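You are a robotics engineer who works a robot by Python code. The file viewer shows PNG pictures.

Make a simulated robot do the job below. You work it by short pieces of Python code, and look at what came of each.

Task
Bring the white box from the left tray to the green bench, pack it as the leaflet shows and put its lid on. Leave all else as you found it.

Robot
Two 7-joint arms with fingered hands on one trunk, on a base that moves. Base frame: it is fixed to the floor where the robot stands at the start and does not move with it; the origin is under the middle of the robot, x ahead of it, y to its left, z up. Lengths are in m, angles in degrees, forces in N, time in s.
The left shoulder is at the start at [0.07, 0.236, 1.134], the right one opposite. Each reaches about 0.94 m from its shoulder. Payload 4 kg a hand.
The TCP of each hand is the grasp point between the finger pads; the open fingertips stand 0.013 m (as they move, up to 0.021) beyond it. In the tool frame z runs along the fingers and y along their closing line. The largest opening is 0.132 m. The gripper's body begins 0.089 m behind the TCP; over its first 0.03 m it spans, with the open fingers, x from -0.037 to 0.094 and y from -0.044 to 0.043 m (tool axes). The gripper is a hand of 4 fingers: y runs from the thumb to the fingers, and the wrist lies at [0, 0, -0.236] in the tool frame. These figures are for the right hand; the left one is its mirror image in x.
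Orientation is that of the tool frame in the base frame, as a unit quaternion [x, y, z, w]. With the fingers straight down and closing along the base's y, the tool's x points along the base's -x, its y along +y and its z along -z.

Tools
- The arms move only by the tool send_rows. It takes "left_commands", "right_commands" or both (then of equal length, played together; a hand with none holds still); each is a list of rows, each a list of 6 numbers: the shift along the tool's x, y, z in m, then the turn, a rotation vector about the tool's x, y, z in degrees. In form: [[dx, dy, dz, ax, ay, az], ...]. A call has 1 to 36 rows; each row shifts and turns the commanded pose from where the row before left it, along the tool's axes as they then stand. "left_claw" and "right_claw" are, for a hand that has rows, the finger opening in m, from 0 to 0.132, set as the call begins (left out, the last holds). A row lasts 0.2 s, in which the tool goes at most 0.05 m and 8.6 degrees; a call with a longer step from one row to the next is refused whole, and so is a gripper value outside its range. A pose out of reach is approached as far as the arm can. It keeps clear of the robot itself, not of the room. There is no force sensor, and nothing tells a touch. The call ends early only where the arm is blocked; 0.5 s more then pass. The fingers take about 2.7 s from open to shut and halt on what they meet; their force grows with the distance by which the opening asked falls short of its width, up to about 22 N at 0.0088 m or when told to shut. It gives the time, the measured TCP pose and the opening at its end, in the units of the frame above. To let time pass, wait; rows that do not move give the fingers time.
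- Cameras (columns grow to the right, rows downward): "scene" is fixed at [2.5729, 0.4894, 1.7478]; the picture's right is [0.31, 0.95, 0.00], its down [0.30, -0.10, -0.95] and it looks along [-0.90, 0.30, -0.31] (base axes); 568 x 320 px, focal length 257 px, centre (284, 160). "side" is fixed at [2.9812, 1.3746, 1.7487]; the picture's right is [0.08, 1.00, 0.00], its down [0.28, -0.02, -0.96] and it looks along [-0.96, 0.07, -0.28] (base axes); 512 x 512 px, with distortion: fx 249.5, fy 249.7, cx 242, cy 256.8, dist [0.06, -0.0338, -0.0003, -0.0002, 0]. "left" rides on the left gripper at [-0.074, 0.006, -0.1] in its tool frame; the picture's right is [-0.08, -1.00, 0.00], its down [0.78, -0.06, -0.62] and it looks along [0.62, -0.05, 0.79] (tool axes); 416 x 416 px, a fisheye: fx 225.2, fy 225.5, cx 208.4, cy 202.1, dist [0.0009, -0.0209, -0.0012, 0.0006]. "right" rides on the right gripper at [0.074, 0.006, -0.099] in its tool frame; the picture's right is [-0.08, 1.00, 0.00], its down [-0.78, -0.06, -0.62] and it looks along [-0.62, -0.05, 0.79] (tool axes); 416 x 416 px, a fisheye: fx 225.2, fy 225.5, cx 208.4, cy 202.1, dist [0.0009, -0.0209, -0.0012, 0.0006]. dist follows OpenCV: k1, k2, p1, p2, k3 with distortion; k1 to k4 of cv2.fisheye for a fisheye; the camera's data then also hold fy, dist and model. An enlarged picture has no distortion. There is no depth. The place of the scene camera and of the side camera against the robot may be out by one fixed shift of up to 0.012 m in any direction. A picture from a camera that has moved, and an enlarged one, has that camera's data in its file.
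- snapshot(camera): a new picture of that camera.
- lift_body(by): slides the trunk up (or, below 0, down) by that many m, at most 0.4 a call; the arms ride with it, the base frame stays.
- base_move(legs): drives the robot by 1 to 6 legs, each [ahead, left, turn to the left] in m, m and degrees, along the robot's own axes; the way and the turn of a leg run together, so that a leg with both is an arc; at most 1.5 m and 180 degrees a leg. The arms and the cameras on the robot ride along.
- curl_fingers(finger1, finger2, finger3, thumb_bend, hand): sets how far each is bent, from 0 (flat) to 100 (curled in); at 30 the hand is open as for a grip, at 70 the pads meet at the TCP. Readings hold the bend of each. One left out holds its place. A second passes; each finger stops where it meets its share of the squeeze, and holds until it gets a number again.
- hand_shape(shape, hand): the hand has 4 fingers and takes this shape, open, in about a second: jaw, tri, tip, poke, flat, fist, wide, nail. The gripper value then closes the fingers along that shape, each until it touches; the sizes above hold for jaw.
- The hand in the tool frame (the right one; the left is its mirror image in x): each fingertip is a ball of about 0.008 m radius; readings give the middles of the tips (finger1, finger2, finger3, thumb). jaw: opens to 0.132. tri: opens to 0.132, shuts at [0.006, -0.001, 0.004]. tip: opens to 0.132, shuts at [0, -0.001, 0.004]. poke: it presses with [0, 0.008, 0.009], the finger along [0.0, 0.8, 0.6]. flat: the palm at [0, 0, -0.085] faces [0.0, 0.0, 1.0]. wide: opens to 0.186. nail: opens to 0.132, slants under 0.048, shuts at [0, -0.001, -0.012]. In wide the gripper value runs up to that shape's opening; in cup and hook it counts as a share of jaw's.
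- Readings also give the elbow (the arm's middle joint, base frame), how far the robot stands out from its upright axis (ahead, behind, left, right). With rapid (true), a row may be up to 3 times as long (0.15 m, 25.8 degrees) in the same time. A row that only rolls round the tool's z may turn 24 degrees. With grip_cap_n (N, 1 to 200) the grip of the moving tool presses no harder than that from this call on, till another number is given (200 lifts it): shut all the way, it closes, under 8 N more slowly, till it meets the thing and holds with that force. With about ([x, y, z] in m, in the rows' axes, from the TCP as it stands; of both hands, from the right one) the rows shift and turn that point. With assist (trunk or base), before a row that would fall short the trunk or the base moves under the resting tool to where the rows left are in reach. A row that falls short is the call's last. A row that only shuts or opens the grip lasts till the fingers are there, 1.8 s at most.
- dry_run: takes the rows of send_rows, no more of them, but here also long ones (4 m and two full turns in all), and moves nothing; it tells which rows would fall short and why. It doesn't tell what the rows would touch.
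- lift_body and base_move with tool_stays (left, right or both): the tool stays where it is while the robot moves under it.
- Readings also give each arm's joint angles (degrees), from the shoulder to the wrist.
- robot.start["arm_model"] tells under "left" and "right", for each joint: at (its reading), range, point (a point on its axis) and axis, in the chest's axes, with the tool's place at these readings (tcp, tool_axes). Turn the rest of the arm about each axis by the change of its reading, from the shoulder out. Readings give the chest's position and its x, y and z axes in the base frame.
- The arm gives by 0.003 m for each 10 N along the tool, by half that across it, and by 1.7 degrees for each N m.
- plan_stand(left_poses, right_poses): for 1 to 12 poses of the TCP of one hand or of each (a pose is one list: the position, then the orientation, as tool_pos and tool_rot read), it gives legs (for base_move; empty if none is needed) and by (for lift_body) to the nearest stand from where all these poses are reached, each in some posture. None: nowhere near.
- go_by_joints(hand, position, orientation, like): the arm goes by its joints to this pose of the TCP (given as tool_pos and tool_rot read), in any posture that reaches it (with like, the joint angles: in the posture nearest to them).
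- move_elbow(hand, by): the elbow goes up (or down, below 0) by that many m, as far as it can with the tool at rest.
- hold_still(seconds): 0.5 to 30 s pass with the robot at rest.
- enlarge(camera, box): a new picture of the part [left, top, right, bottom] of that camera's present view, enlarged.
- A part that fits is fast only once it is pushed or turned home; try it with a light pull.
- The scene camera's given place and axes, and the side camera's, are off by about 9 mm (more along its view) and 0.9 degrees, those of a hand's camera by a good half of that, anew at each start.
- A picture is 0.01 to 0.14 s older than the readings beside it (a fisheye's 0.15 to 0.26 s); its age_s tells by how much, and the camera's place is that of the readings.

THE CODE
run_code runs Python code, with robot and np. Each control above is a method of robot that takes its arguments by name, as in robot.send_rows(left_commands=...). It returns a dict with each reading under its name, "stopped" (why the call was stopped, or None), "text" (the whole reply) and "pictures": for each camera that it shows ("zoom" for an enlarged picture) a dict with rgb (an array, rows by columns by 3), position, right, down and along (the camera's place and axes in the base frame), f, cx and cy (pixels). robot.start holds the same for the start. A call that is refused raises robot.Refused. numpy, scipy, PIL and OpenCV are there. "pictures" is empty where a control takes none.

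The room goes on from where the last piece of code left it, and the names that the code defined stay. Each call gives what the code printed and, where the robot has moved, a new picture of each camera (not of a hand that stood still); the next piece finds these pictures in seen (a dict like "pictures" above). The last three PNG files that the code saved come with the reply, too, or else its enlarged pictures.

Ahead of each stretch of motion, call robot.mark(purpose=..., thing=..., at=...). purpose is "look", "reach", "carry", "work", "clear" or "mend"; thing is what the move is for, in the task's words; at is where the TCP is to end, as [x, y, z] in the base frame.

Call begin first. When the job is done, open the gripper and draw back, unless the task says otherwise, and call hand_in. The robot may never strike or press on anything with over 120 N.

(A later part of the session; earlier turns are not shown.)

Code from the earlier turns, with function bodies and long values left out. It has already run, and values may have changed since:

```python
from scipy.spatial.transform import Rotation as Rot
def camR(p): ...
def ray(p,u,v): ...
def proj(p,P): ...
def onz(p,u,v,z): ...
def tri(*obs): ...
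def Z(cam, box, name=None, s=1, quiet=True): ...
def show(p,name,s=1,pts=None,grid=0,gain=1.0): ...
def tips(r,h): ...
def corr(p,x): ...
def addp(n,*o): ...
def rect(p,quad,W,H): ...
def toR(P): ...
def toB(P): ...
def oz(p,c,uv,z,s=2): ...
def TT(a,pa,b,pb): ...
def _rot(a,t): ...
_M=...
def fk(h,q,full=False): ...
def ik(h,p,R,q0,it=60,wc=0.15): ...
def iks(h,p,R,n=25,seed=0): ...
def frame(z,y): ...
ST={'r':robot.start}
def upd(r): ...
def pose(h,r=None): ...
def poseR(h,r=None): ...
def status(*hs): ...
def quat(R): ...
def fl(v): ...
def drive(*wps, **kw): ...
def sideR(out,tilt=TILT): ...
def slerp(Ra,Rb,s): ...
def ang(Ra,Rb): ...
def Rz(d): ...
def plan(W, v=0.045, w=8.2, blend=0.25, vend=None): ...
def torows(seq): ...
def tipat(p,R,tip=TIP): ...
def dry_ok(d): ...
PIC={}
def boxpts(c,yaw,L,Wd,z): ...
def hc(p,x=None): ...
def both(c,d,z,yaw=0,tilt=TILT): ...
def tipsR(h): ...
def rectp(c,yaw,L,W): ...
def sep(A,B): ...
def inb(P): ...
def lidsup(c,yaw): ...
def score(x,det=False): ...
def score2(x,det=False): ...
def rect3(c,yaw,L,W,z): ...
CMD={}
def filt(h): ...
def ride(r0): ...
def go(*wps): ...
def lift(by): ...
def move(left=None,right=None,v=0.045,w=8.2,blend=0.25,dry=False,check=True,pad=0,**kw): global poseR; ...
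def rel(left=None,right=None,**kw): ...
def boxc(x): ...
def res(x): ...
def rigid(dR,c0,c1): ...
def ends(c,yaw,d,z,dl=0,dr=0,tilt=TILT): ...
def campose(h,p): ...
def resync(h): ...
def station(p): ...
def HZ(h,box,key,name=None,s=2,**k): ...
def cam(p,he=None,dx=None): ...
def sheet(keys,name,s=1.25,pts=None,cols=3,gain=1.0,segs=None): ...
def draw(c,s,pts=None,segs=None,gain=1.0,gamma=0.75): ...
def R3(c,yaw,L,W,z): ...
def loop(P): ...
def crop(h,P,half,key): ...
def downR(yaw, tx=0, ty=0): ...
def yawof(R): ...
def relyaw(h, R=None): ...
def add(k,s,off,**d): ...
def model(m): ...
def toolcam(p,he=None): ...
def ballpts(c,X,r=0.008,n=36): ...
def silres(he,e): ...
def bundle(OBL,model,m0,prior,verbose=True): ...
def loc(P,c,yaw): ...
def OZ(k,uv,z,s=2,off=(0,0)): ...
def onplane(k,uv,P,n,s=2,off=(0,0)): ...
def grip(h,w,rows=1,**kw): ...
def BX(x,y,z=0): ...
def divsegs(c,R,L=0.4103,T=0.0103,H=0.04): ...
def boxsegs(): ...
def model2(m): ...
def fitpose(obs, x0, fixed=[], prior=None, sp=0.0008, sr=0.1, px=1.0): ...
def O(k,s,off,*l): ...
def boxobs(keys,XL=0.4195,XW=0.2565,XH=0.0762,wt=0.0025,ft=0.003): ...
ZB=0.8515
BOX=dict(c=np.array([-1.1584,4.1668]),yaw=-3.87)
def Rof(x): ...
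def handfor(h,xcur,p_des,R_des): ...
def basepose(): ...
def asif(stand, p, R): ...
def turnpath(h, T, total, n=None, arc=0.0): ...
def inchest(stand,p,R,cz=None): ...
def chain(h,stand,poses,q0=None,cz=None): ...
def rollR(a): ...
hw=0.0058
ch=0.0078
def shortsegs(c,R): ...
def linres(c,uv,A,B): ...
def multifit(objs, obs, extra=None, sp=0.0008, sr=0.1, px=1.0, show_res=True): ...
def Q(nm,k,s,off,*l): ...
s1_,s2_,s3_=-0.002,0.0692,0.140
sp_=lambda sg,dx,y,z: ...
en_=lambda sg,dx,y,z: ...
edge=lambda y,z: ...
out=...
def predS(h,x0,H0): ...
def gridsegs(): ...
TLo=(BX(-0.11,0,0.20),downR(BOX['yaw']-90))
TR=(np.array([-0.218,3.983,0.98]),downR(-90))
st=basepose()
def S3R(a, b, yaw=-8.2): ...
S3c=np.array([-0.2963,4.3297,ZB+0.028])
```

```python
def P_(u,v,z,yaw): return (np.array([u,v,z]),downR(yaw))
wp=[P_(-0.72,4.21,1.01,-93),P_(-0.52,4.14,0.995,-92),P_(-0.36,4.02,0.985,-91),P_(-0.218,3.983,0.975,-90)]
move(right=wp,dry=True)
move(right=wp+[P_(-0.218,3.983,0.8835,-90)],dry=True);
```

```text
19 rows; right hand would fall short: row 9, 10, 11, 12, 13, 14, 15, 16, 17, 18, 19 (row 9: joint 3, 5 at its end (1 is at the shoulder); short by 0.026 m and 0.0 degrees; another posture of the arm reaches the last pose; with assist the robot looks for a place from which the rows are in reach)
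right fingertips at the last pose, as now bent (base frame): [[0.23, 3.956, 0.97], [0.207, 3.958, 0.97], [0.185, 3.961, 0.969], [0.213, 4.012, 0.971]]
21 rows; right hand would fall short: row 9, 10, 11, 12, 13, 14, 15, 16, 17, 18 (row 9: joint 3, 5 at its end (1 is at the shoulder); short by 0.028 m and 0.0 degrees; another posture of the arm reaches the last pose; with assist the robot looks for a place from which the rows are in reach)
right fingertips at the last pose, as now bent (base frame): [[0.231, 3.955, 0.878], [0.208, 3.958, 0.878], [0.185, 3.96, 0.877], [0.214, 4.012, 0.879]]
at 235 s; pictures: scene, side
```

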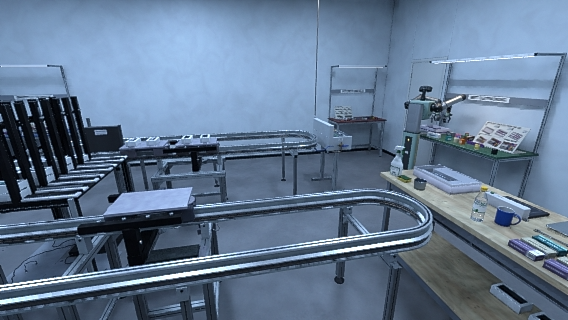

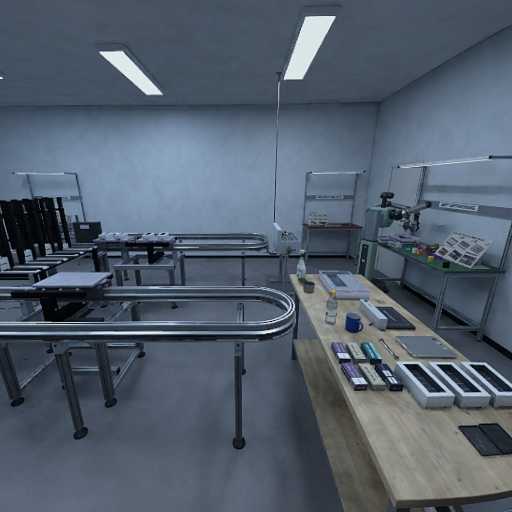

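```python
import io,contextlib
def tryp(**kw):
    with contextlib.redirect_stdout(io.StringIO()): move(dry=True,**kw)
    d=ST['dry']; return 'OK' if dry_ok(d) else d['text'].split('\n')[0][:230]
def PT(u,v,z,yaw,lean=0,az=0):
    # hand leaning so that the tips point toward azimuth az by lean degrees
    ax=np.array([np.sin(np.radians(az)),-np.cos(np.radians(az)),0])
    return (np.array([u,v,z]),Rot.from_rotvec(np.radians(lean)*ax).as_matrix()@downR(yaw))
print(PT(0,0,0,-90,20,90)[1][:,2])
for lean in (0,15,30):
  for az in (0,45,90,135,180):
    wp=[PT(-0.72,4.21,1.0,-93,lean,az),PT(-0.52,4.14,0.99,-92,lean,az),PT(-0.36,4.02,0.985,-91,lean/2,az),P_(-0.218,3.983,0.975,-90)]
    print(lean,az,tryp(right=wp))
    if lean==0: break
chain('right',st,[P_(-0.82,4.18,1.03,-93),P_(-0.72,4.21,1.01,-93),P_(-0.62,4.18,1.0,-93),P_(-0.52,4.14,0.995,-92),P_(-0.44,4.08,0.99,-92),P_(-0.36,4.02,0.985,-91),P_(-0.218,3.983,0.975,-90)])
```

```text
[ 0.      0.342  -0.9397]
0 0 right hand would fall short: row 9, 10, 11, 12, 13, 14, 15, 16, 17, 18, 19 (row 9: joint 3, 5 at its end (1 is at the shoulder); short by 0.019 m and 0.0 degrees; another posture of the arm reaches the last pose; with assist the r
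15 0 right hand would fall short: row 9, 10, 11, 12, 13, 14, 15, 16, 17, 18, 19 (row 9: joint 3, 5 at its end (1 is at the shoulder); short by 0.017 m and 0.0 degrees; another posture of the arm reaches the last pose; with assist the r
15 45 right hand would fall short: row 9, 10, 11, 12, 13, 14, 15, 16, 17, 18, 19 (row 9: joint 3, 5 at its end (1 is at the shoulder); short by 0.025 m and 0.0 degrees; another posture of the arm reaches the last pose; with assist the r
15 90 OK
15 135 OK
15 180 OK
30 0 right hand would fall short: row 8, 9, 10, 11, 12, 13, 14, 15, 16, 17, 18, 19 (row 8: joint 3, 5 at its end (1 is at the shoulder); short by 0.004 m and 0.0 degrees; another posture of the arm reaches the last pose; with assist th
30 45 right hand would fall short: row 9, 10, 11, 12, 13, 14, 15, 16, 17, 18, 19 (row 9: joint 3, 5 at its end (1 is at the shoulder); short by 0.037 m and 0.0 degrees; another posture of the arm reaches the last pose; with assist the r
30 90 OK
30 135 OK
30 180 OK
[ 117.   50. -120.  110.  -76.   13.   -9.] 0.0 8
[ 114.   63. -119.  105.  -81.    9.  -27.] 0.0 3
[ 114.   80. -116.  107.  -84.    3.  -40.] 0.0334 0
[ 68.  96. -69. 107. -84.   2. -55.] 0.052 0
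[ 31. 117. -57. 112. -61.  13. -62.] 0.0 23
[ 31. 126. -72. 108. -48.  19. -73.] 0.0 21
[ 26. 122. -85.  83. -37.  34. -89.] 0.0 25
at 235 s; pictures: scene, side
```

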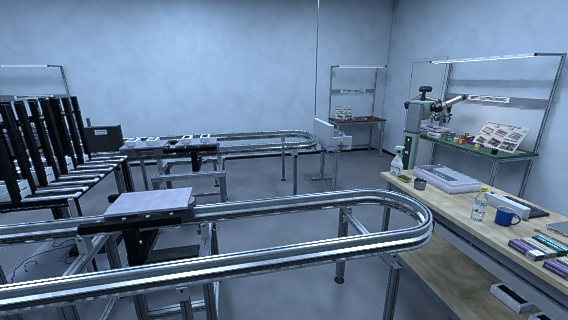

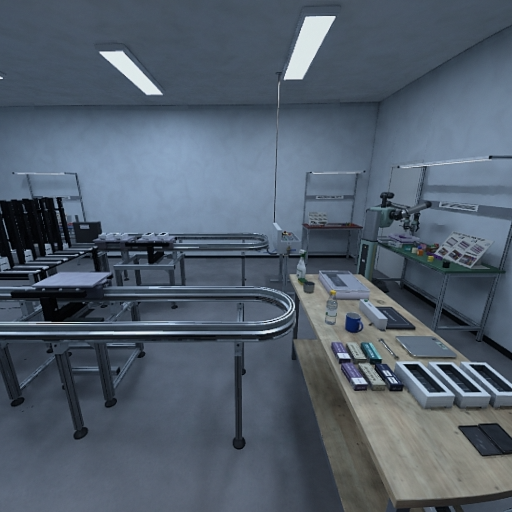

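```python
wp=[PT(-0.72,4.20,1.0,-93,18,100),PT(-0.52,4.13,0.99,-92,18,100),PT(-0.36,4.02,0.985,-91,9,100),P_(-0.218,3.983,0.965,-90)]
p0,R0=CMD['left']; wl=[(p0*(1-s)+TLo[0]*s,slerp(R0,TLo[1],s)) for s in (0.28,0.56,0.8,1)]
print(tryp(left=wl,right=wp), tryp(right=wp+[P_(-0.218,3.983,0.8835,-90)]))
robot.mark(purpose='reach',thing='cross divider',at=fl(toB(np.array([-0.218,3.983,0.8835]))))
move(left=wl,right=wp,left_claw=0.132,right_claw=0.04,pad=1)
status()
HZ('right',None,'r26'); crop('right',np.array([-0.30,3.983,0.88]),50,'r26a'); crop('right',np.array([-0.15,3.983,0.88]),100,'r26b')
c2=np.array([-0.218,3.983,ZB]); 
sheet(['r26','r26a','r26b'],'a.png',1.6,segs=shortsegs(c2,Rz(0))[0],gain=1.2)
```

```text
OK OK
left 20 rows, off [ 0.2 -0.9  0.3] mm 0.17 deg w 0.1318
right 20 rows, off [ 1.4  0.6 -1.5] mm 0.22 deg w 0.0376
t 239.5 base(room) [-0.9197  3.6139] 110.65 chest z 1.3034
left [-1.268   4.1733  1.0518] y [-0.0669 -0.9978  0.0018] z [ 0.002 -0.002 -1.   ] w 0.1318 bend [30.0, 29.0, 30.0, 27.0] 
    q [115.2, 10.6, -129.8, 70.0, -65.0, 35.1, -56.3] elb [-1.3194  3.8872  1.4334]
right [-0.2166  3.9836  0.9635] y [-0.0027 -1.     -0.0019] z [-0.0021  0.0019 -1.    ] w 0.0376 bend [58.0, 58.0, 58.0, 59.0] 
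    q [62.2, 119.5, -91.5, 77.3, -66.9, 18.7, -107.7] elb [-0.3828  3.7601  1.3688]
at 240 s; pictures: scene, right, left, side, a.png
```

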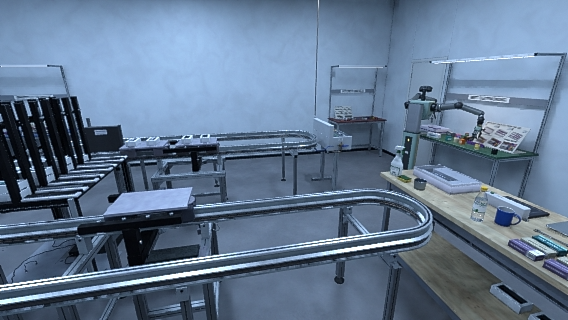

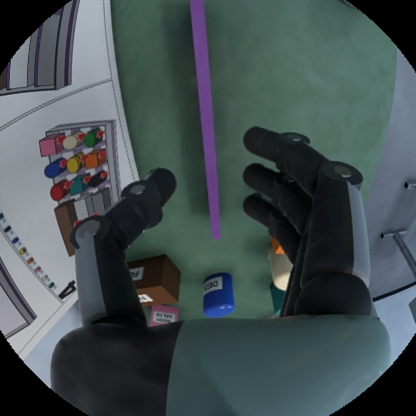

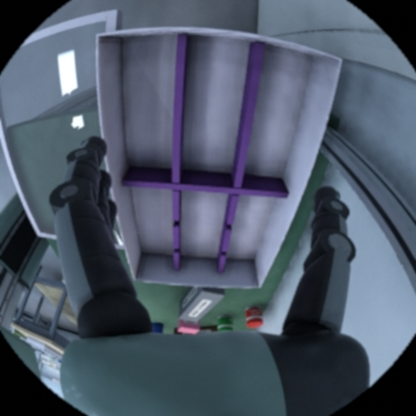

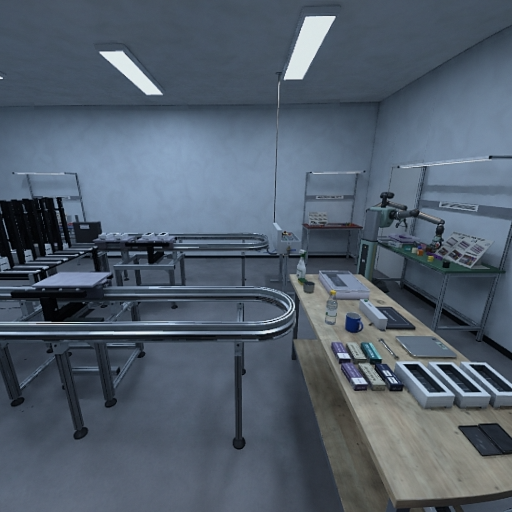

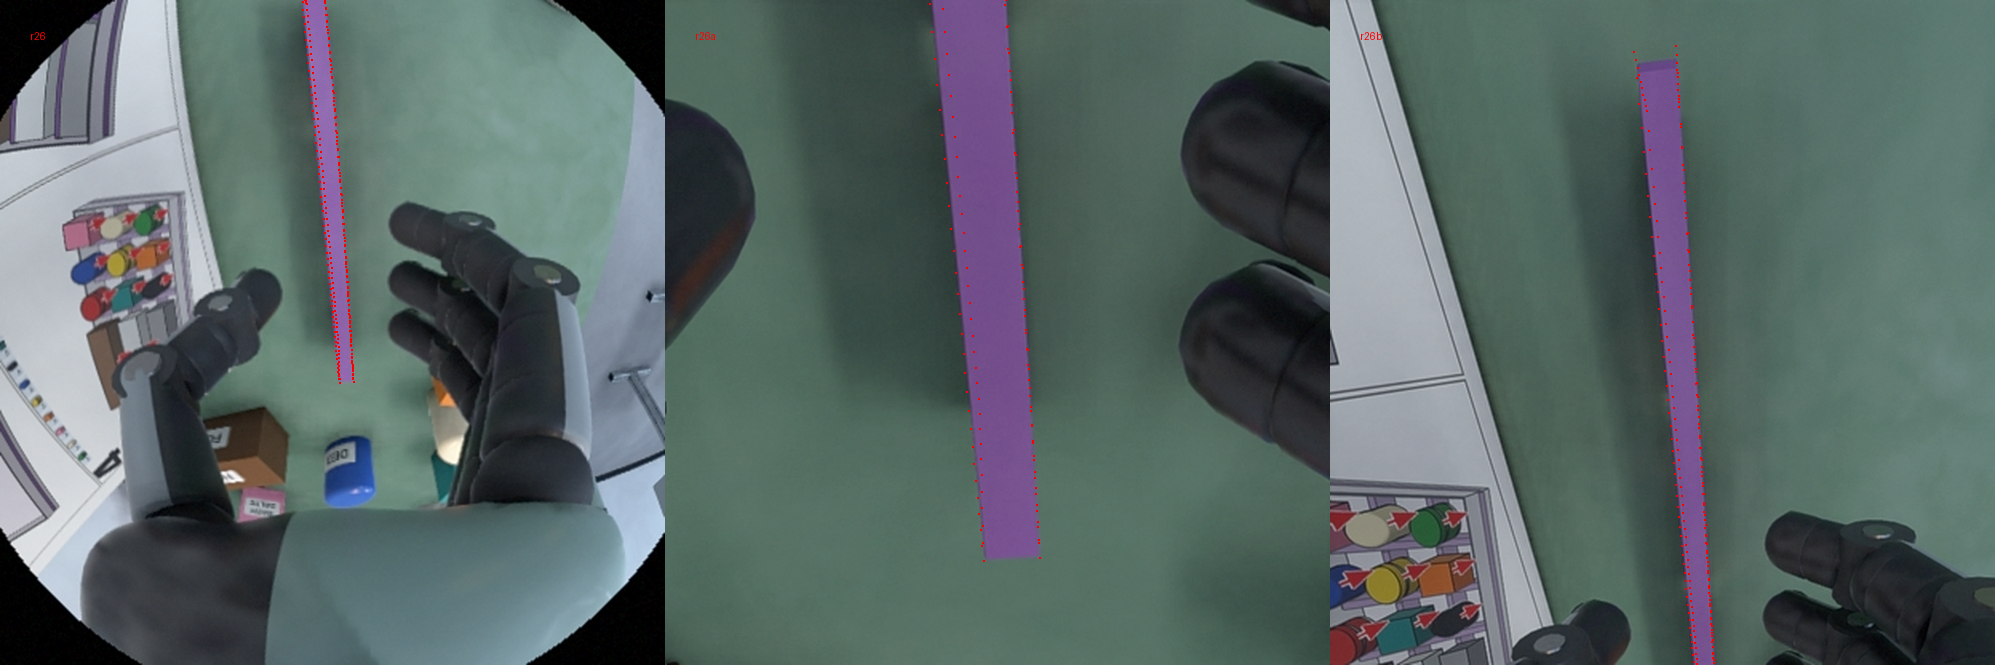

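```python
A=OZ('r26b',(1658-1330,71),ZB+0.04,1.6); B=OZ('r26a',(1012-665,558),ZB+0.04,1.6); print(A,B,np.linalg.norm(A-B),(A+B)/2)
crop('right',np.array([-0.505,3.99,0.89]),35,'r26blue'); crop('right',np.array([-0.47,4.08,0.89]),45,'r26brown')
c2=(A+B)/2; yw=np.degrees(np.arctan2(*(A-B)[1::-1])); print(yw)
Tg=(np.array([c2[0],c2[1]-0.003,0.8835]),downR(yw-90))
robot.mark(purpose='reach',thing='cross divider',at=fl(toB(Tg[0])))
move(right=[(Tg[0]+[0,0,0.04],Tg[1]),Tg],v=0.03)
grip('right',0.0)
robot.mark(purpose='carry',thing='cross divider',at=fl(toB(BX(0.14,0,0.035))))
rel(right=[0,0,0.11],v=0.035,pad=1)
HZ('right',None,'r27'); crop('right',CMD['right'][0]+[-0.07,0,0],60,'r27a'); PIC['sd4']=Z('side',[415,230,460,275])
sheet(['r27','r27a','sd4'],'a.png',1.5,gain=1.2)
```

```text
[-0.0966  3.9827  0.8915] [-0.3423  3.983   0.8915] 0.24569204967102712 [-0.2195  3.9828  0.8915]
-0.06284683739823427
right 4 rows, off [0.1 0.2 1.6] mm 0.15 deg w 0.0376
right w 0.0044 [68.0, 68.0, 69.0, 69.0] [[0.0234, 0.0121, 0.0051], [0.0009, 0.0106, 0.005], [-0.0229, 0.0099, 0.0062], [-0.0001, -0.0115, 0.0036]]
right 6 rows, off [-0.5 -0.8  1. ] mm 0.19 deg w 0.0044
at 245 s; pictures: scene, right, side
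```

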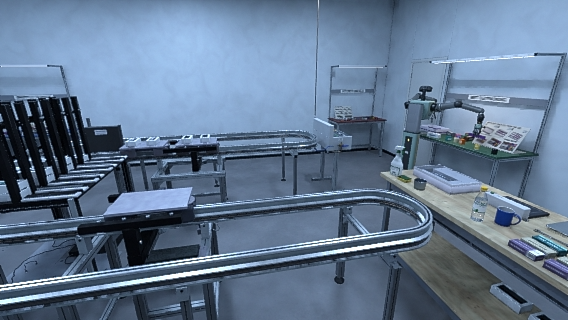

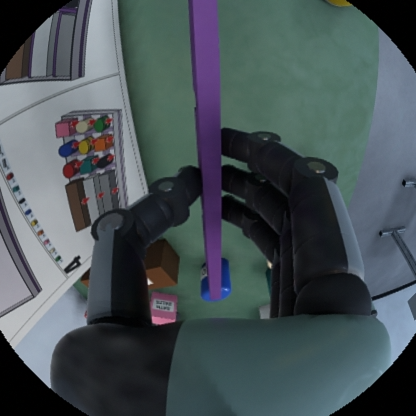

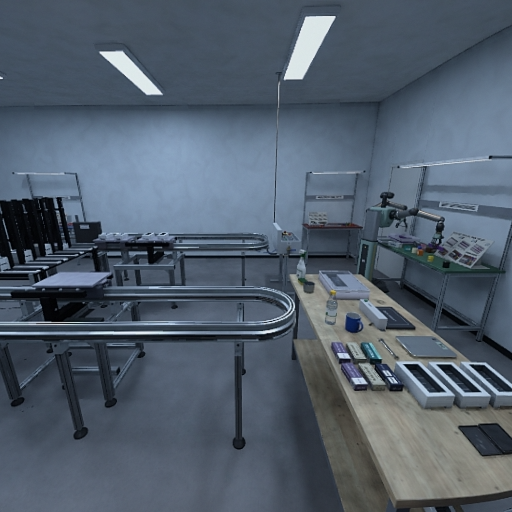

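```python
H0=(Tg[0].copy(),Tg[1].copy()); x0=np.array([c2[0],Tg[0][1]+0.001,ZB,yw,0,0])
cS,RS=predS('right',x0,H0)
sheet(['r27a','sd4'],'c.png',1.7,gain=1.2,segs=shortsegs(cS,RS)[0])
Ts=(BX(0.141,0,0.083+0.032),downR(BOX['yaw']))
wp=[PT(-0.36,4.00,1.0,-85,9,100),PT(-0.52,4.11,1.005,-70,18,100),PT(-0.72,4.17,1.01,-45,18,100),PT(-0.90,4.165,1.0,-18,6,100),(Ts[0]+[0,0,0.02],Ts[1]),Ts]
print(tryp(right=wp))
```

```text
OK
at 245 s; pictures: scene, side, c.png
```

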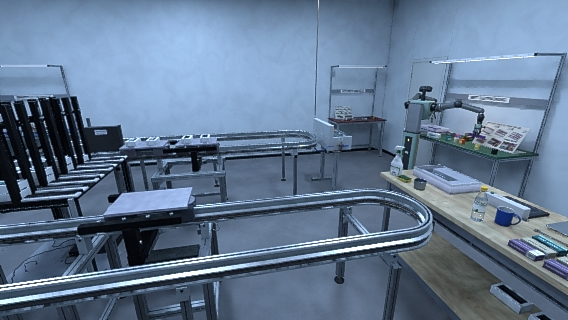

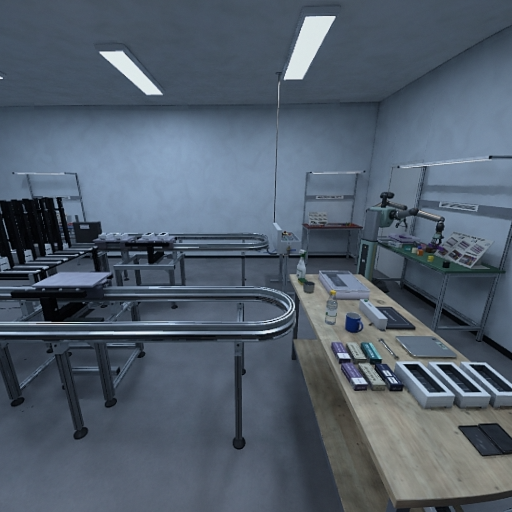

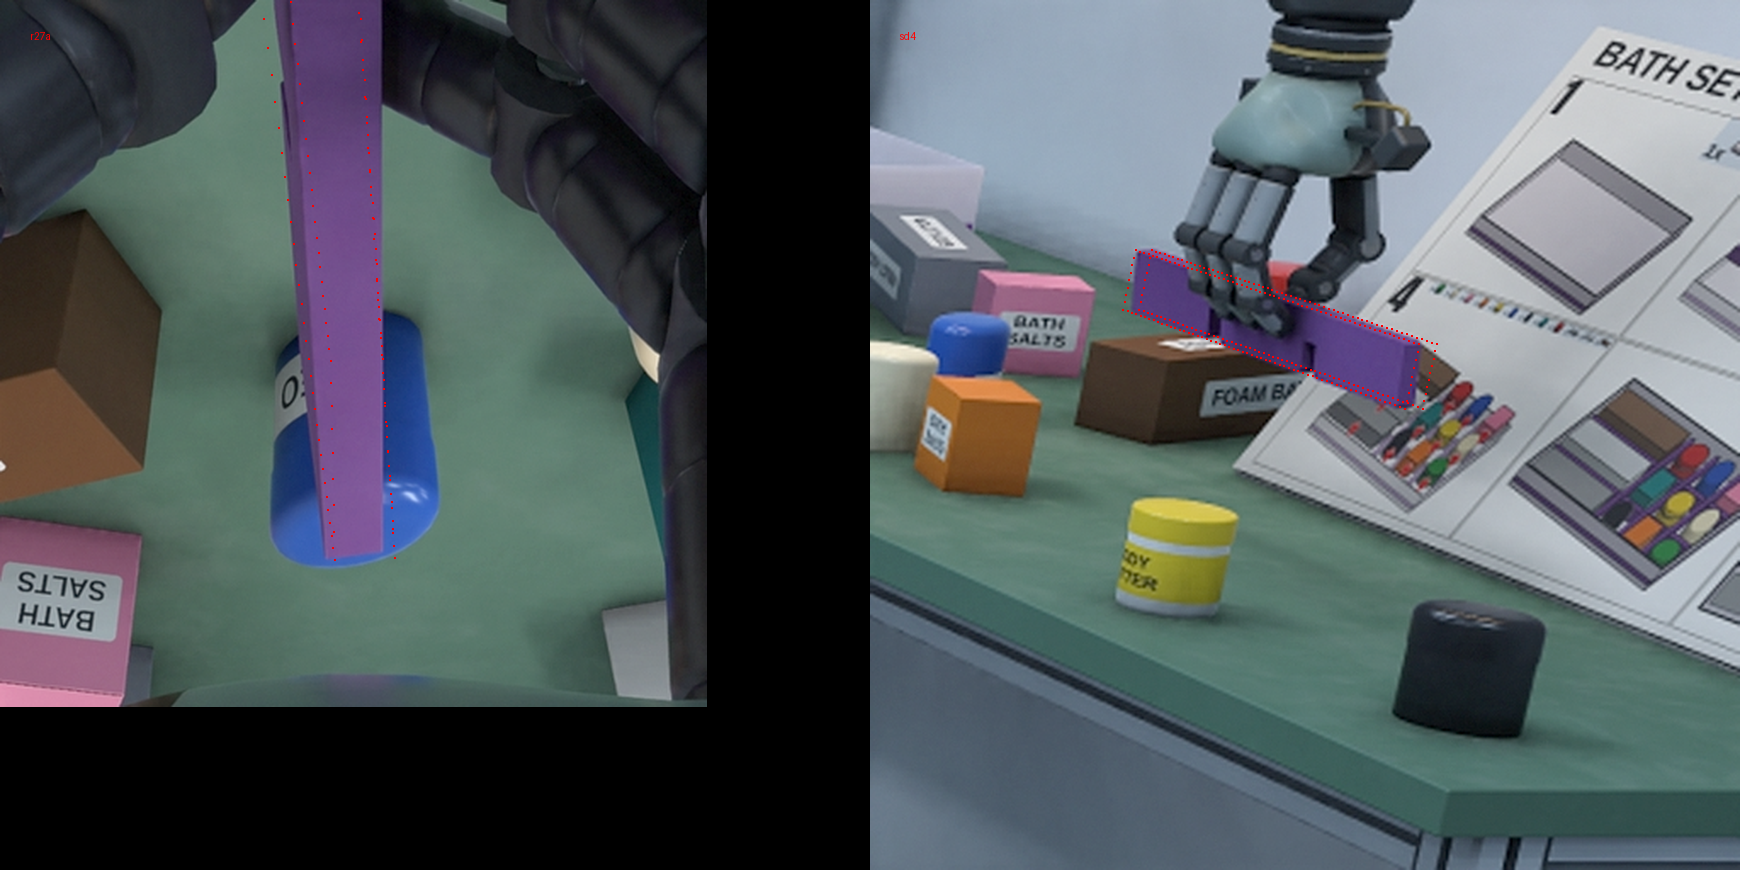

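```python
def leafd(P):
    # distance of points from the leaflet's board
    P=np.atleast_2d(P); a=np.array([4.052,0.8535]); b=np.array([4.23,1.152]); d=(b-a)/np.linalg.norm(b-a)
    t=np.clip((P[:,1:]-a)@d,0,np.linalg.norm(b-a)); r=np.linalg.norm(P[:,1:]-a-t[:,None]*d,axis=1)
    du=np.maximum(np.maximum(-0.352-P[:,0],P[:,0]-0.225),0); return np.hypot(r,du)
def sweep(S,H0,Pts):
    L=(Pts-H0[0])@H0[1]; return [L@R.T+p for p,R in S]
wp=[PT(-0.38,3.99,1.0,-88,9,100),PT(-0.55,4.10,1.005,-75,18,100),PT(-0.72,4.17,1.01,-48,18,100),PT(-0.90,4.165,1.0,-18,6,100),(Ts[0]+[0,0,0.02],Ts[1]),Ts]
S=move(right=wp,dry=True)['right']
W=sweep(S,H0,shortsegs(x0[:3],Rof(x0))[1]); print([round(leafd(w).min(),3) for w in W]); print([round(w[:,2].min(),3) for w in W])
robot.mark(purpose='carry',thing='cross divider',at=fl(toB(BX(0.14,0,0.035))))
move(right=wp,pad=2); status()
cS,RS=predS('right',x0,H0)
crop('left',BX(0.14,0.09,0.08),40,'a1'); crop('left',BX(0.14,-0.09,0.08),40,'a2'); crop('left',BX(0.14,0,0.06),80,'a3')
crop('right',BX(0.14,-0.10,0.1),45,'b1'); crop('right',BX(0.14,0.08,0.08),70,'b2'); HZ('right',None,'b3')
sheet(['a1','a2','a3'],'a.png',1.6,gain=1.3); sheet(['b1','b2','b3'],'b.png',1.6,gain=1.3); sheet(['a1','a2','a3','b1','b2','b3'],'c.png',1.3,segs=shortsegs(cS,RS)[0]+boxsegs(),gain=1.3)
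```

```text
21 rows; every row is in reach
[np.float64(0.113), np.float64(0.111), np.float64(0.107), np.float64(0.103), np.float64(0.096), np.float64(0.078), np.float64(0.053), np.float64(0.03), np.float64(0.046), np.float64(0.084), np.float64(0.125), np.float64(0.172), np.float64(0.222), np.float64(0.274), np.float64(0.329), np.float64(0.385), np.float64(0.442), np.float64(0.5), np.float64(0.555), np.float64(0.609), np.float64(0.662), np.float64(0.667)]
[np.float64(0.963), np.float64(0.963), np.float64(0.963), np.float64(0.964), np.float64(0.965), np.float64(0.967), np.float64(0.969), np.float64(0.971), np.float64(0.97), np.float64(0.969), np.float64(0.967), np.float64(0.964), np.float64(0.961), np.float64(0.958), np.float64(0.956), np.float64(0.955), np.float64(0.955), np.float64(0.956), np.float64(0.956), np.float64(0.955), np.float64(0.954), np.float64(0.935)]
right 23 rows, off [-1.8  0.6 -1.1] mm 0.28 deg w 0.0035
t 250.6 base(room) [-0.9197  3.6139] 110.65 chest z 1.3011
left [-1.2688  4.1733  1.0524] y [-0.0669 -0.9978  0.0018] z [ 0.002 -0.002 -1.   ] w 0.1318 bend [30.0, 29.0, 30.0, 27.0] 
    q [116.0, 10.5, -130.4, 71.0, -64.3, 35.4, -55.3] elb [-1.3131  3.8835  1.4341]
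right [-1.0195  4.1579  0.9654] y [ 0.9976 -0.0696  0.0044] z [ 0.0043 -0.0013 -1.    ] w 0.0035 bend [68.0, 69.0, 69.0, 69.0] 
    q [104.8, 20.3, -115.5, 95.1, -68.7, 11.8, -81.3] elb [-0.7551  4.1094  1.3744]
at 251 s; pictures: scene, right, side, a.png, b.png, c.png
```

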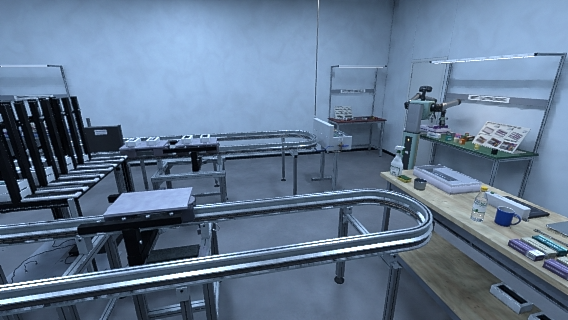

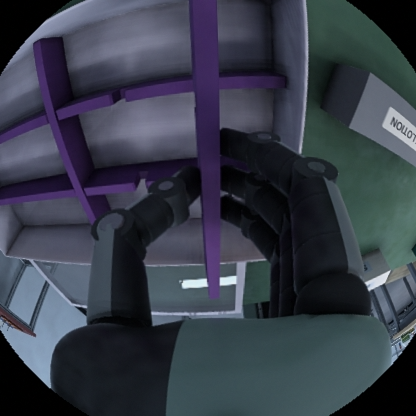

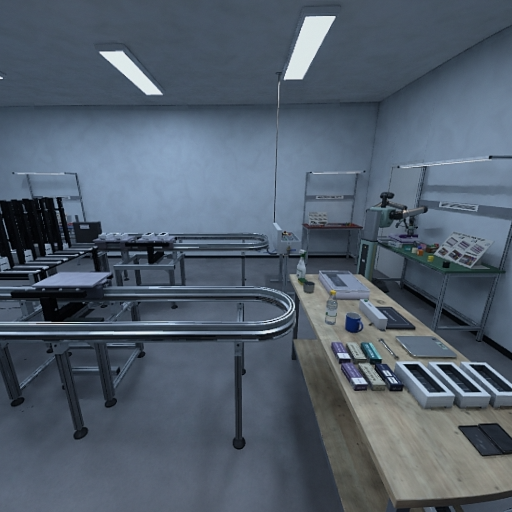

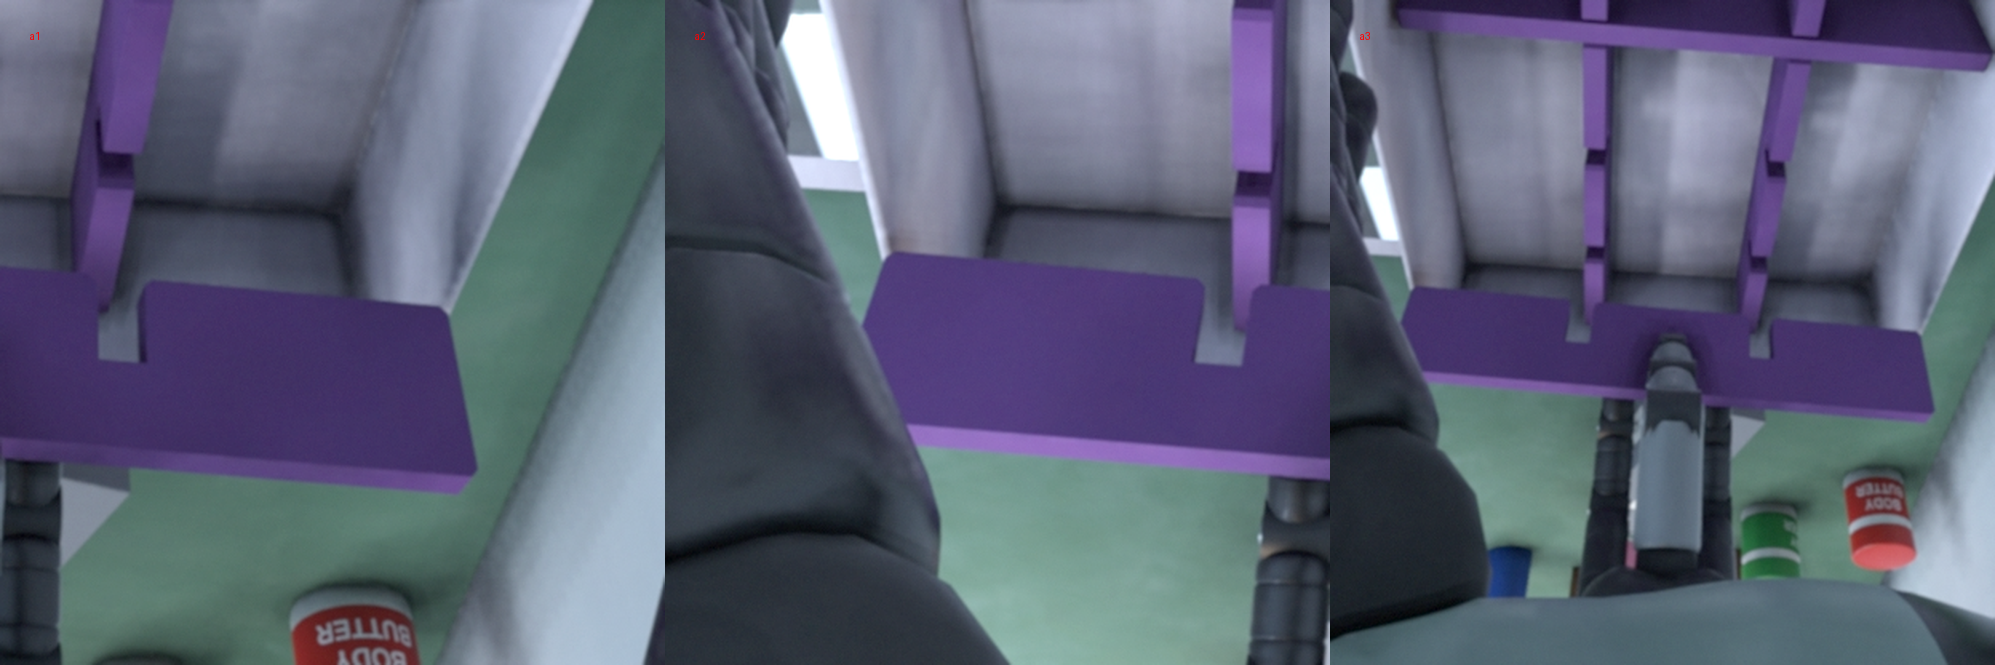

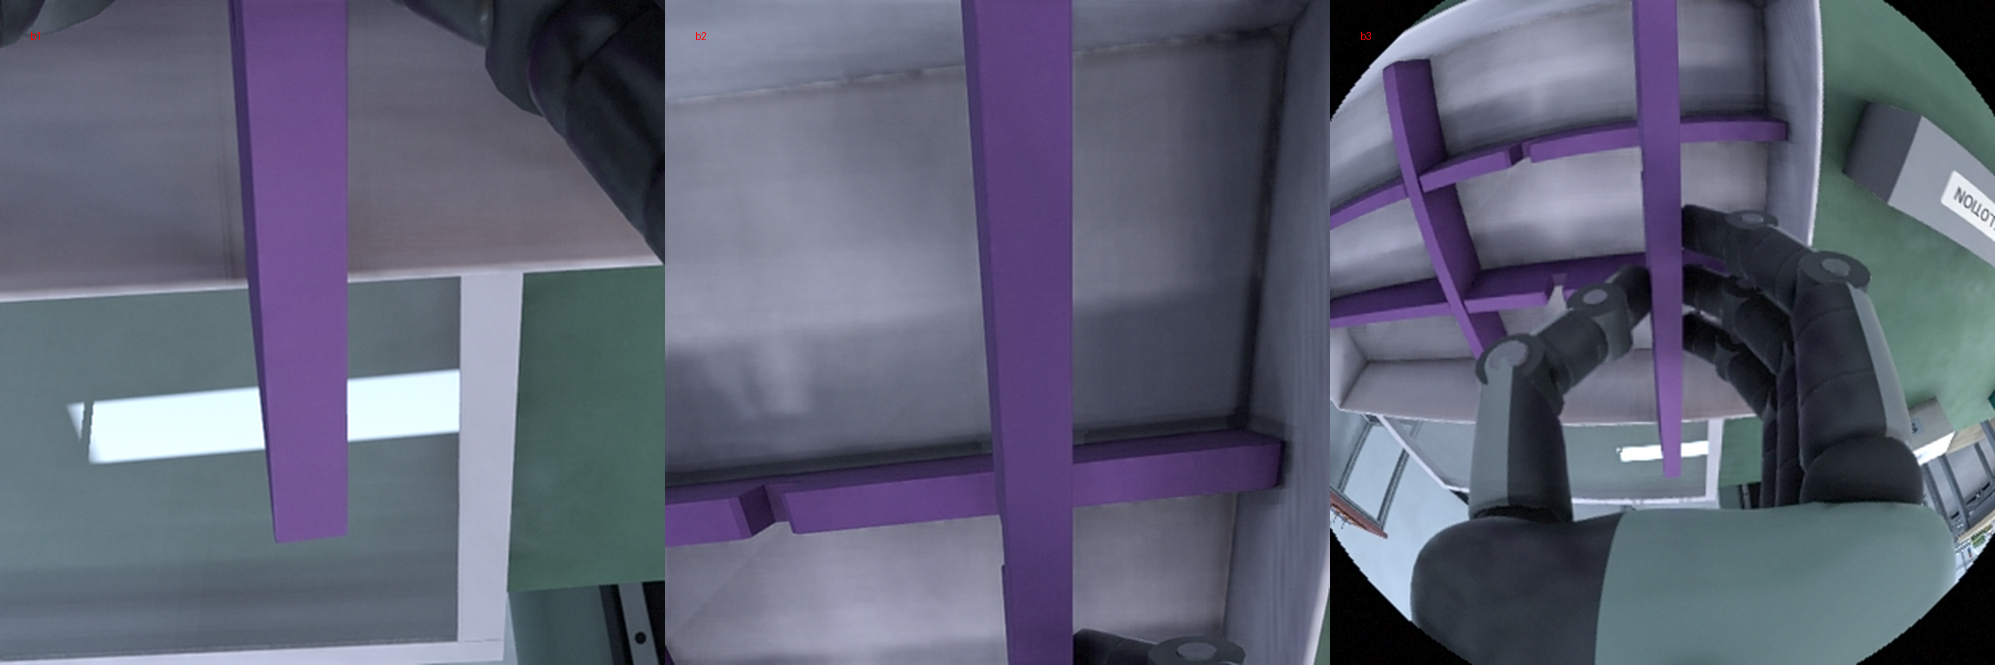

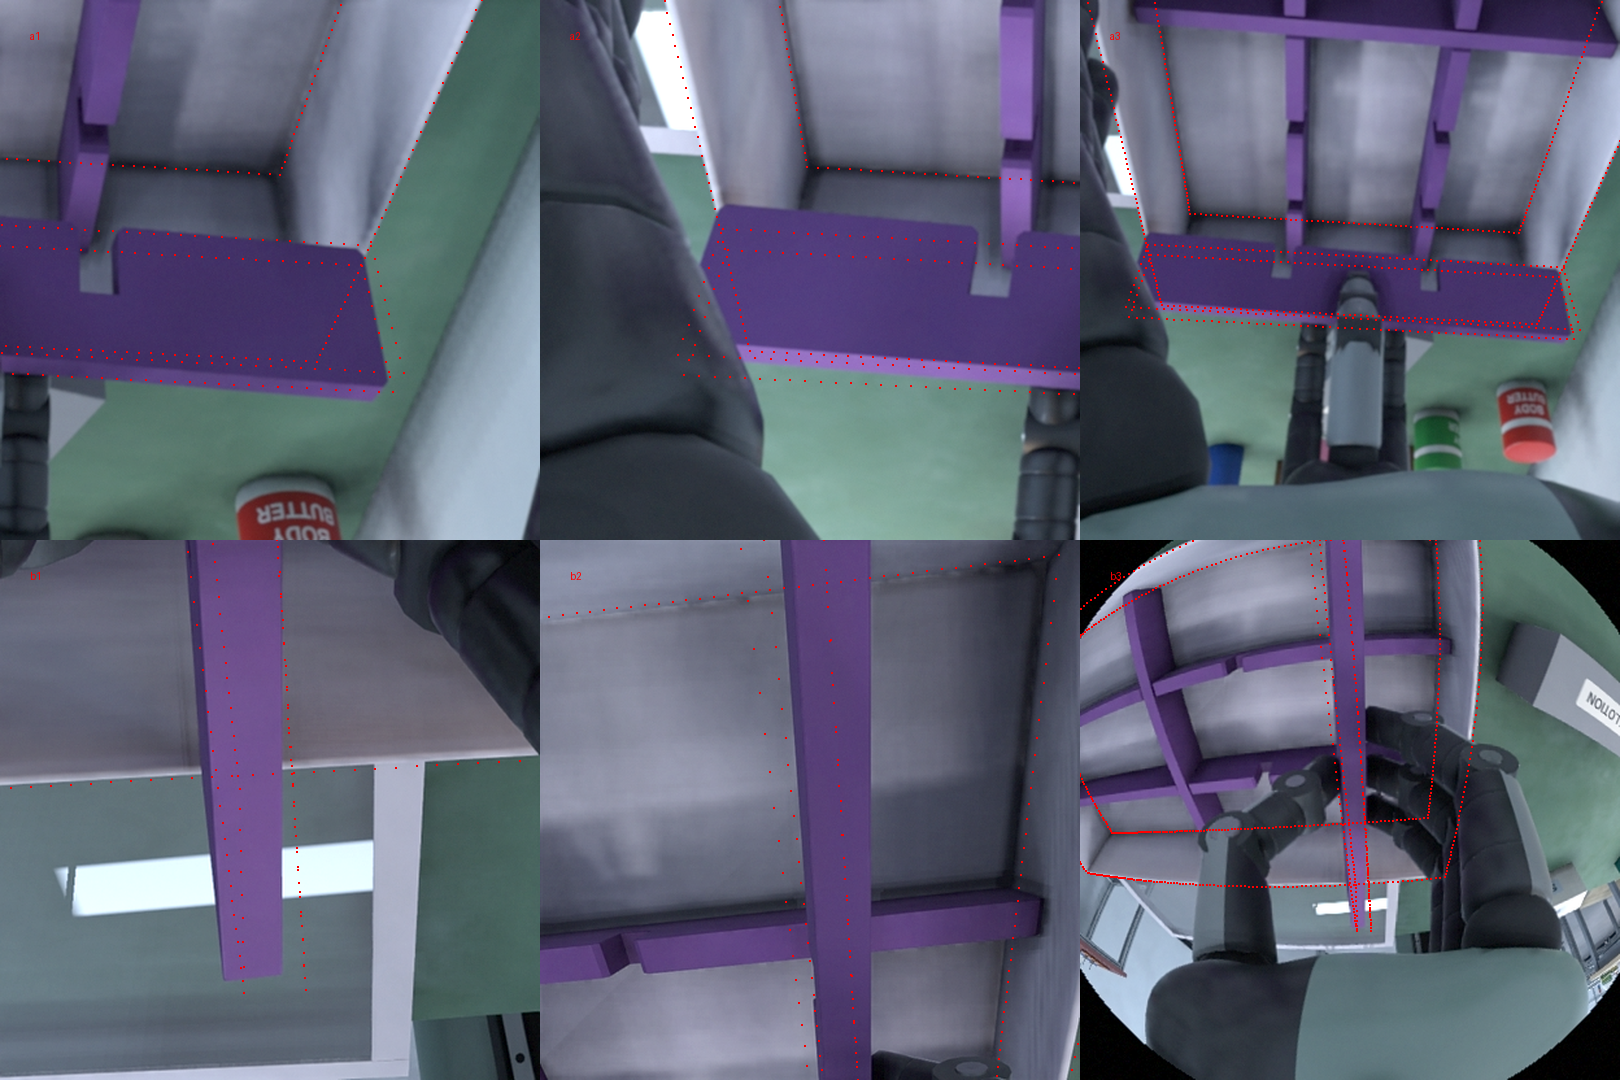

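```python
HL=0.1247; sp_=0.0435
def E(y,z,L=0.12): return ((-L,y,z),(L,y,z))
BW,BD,BH=0.4195/2,0.2565/2,0.076
def rimy(sg): return ((-0.2,sg*BD,BH),(0.2,sg*BD,BH))
def rimx(sg): return ((sg*BW,-0.12,BH),(sg*BW,0.12,BH))
t=0.005
obs=Q('S','a1',1.6,0,((442,308),(HL-.002,t,0)),((448,316),(HL,t,.002)),((477,468),(HL,t,.038)),((458,492),(HL-.002,-t,.04)),((98,359),(sp_-hw,t,.02)),((146,363),(sp_+hw,t,.02)),((152,281),(sp_+ch,t,0)),((90,274),(sp_-ch,t,0)))
obs+=Q('S','a2',1.6,665,((893,252),(-HL+.002,t,0)),((886,259),(-HL,t,.002)),((1195,362),(-sp_-hw,t,.02)),((1242,366),(-sp_+hw,t,.02)),((1197,279),(-sp_-ch,t,0)),((1260,285),(-sp_+ch,t,0)),((910,424),E(t,.04)),((915,446),E(-t,.04)),((1328,458),E(t,.04)),((1328,478),E(-t,.04)))
obs+=Q('S','b1',1.6,0,((276,542),(-HL+.002,t,.04)),((347,535),(-HL+.002,-t,.04)),((347,0),E(-t,.04)),((243,0),E(t,.04)),((229,0),E(t,0)))
obs+=Q('S','b2',1.6,665,((1072,0),E(-t,.04)),((1072,660),E(-t,.04)),((962,0),E(t,0)),((998,510),E(t,0)))
obs+=Q('L1','a1',1.6,0,((105,152),(s3_-ch,-t,.04)),((141,154),(s3_-ch,t,.04)),((99,186),(s3_+ch,-t,.04)),((135,189),(s3_+ch,t,.04)),((168,0),E(t,.04)))
obs+=Q('L2','a2',1.6,665,((1236,170),(s3_-ch,-t,.04)),((1272,172),(s3_-ch,t,.04)),((1235,206),(s3_+ch,-t,.04)),((1271,208),(s3_+ch,t,.04)),((1233,10),(s2_+ch,-t,.04)),((1273,12),(s2_+ch,t,.04)))
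obs+=Q('L1','b2',1.6,665,((750,537),(s2_-ch,-t,.04)),((792,533),(s2_+ch,-t,.04)),((1277,486),(0.2033,-t,.04)))
obs+=Q('B','a1',1.6,0,((590,0),rimy(1)),((452,312),rimy(1)))+Q('B','a2',1.6,665,((815,10),rimy(-1)),((880,250),rimy(-1)))+Q('B','b1',1.6,0,((0,302),rimy(-1)),((660,266),rimy(-1)))
xS0=np.r_[cS,BOX['yaw']+90,0,0]; xB=np.r_[BX(0,0,0),BOX['yaw'],0,0]
pB=[0.0007,0.0007,0.0002,0.1,0.02,0.02]
out,e,D=multifit({'S':(xS0,[.01,.01,.01,10,10,10]),'L1':(out['L1'],[.003,.003,.0002,1,.02,.02]),'L2':(out['L2'],[.003,.003,.0002,1,.02,.02]),'B':(xB,pB)},obs,px=1.3)
def inB(P): return ((P-out['B'][:3])@Rof(out['B'])*1000).round(1)
for k in('L1','L2'): print(k,'slot3',inB(out[k][:3]+Rof(out[k])@[s3_,0,0]),'slot2',inB(out[k][:3]+Rof(out[k])@[s2_,0,0]))
print('S',inB(out['S'][:3]))
```

```text
S in box mm [136.4  -0.6  80.8] yaw 87.47 pitch,roll [-0.41  5.59] sd [0.6 0.5 0.3] [0.12 0.15 0.37]
L1 in box mm [ 0.4 44.4  3. ] yaw 0.61 pitch,roll [0.02 0.  ] sd [0.7 0.8 0.2] [0.25 0.02 0.02]
L2 in box mm [ -1.2 -42.6   3.8] yaw 0.11 pitch,roll [-0.  0.] sd [0.8 0.9 0.2] [0.38 0.02 0.02]
B in box mm [-0.   0.1 -0. ] yaw 0.06 pitch,roll [0. 0.] sd [0.7 0.5 0.2] [0.1  0.02 0.02]
stations [('left', array([0.2, 0.3, 0. ]), array([-0.04,  0.01,  0.01])), ('right', array([-0.3, -0.6, -0.4]), array([ 0.02,  0.01, -0.04]))]
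big [('S', 'a2', [138.0, 162.0], [-2.1, 1.2]), ('L1', 'a1', [105.0, 0.0], [2.4]), ('L2', 'a2', [355.0, 6.0], [-0.6, 2.2]), ('L2', 'a2', [380.0, 8.0], [0.5, 2.5]), ('L1', 'b2', [53.0, 336.0], [-2.5, 1.0]), ('L1', 'b2', [79.0, 333.0], [4.4, 0.2]), ('B', 'a2', [94.0, 6.0], [2.3])]
L1 slot3 [140.5  45.7   2.9] slot2 [69.7 45.   3. ]
L2 slot3 [138.8 -42.6   3.8] slot2 [ 68.  -42.7   3.8]
S [136.4  -0.8  80.8]
at 251 s; pictures: none, as the robot has not moved
```

```python
def stcorr(h,D,x):
    d=[v for k,v in D.items() if k[0]==h][0]; x=x.copy(); x[:3]-=d[:3]; return x
xS=stcorr('right',D,out['S']); dR=[v for k,v in D.items() if k[0]=='right'][0][:3]
RS=Rz(BOX['yaw']+89.7)
T1=handfor('right',xS,BX(0.1395,0.0005,0.081)-dR,RS); T2=(T1[0]+[0,0,-0.035],T1[1])
move(right=[T1,T2],v=0.012,w=3.5,blend=0.05,pad=2)
cS=BX(0.1395,0.0005,0.046)
crop('left',BX(0.14,0.08,0.06),35,'a1'); crop('left',BX(0.14,-0.07,0.06),35,'a2'); crop('right',BX(0.14,0.045,0.04),45,'b2')
sheet(['a1','a2','b2'],'a.png',1.6,segs=shortsegs(cS,RS)[0]+boxsegs(),gain=1.3)
sheet(['a1','a2','b2'],'b.png',1.6,gain=1.3)
```

```text
right 8 rows, off [ 0.1 -0.4 -0.3] mm 0.18 deg w 0.0035
at 252 s; pictures: scene, right, side, a.png, b.png
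```

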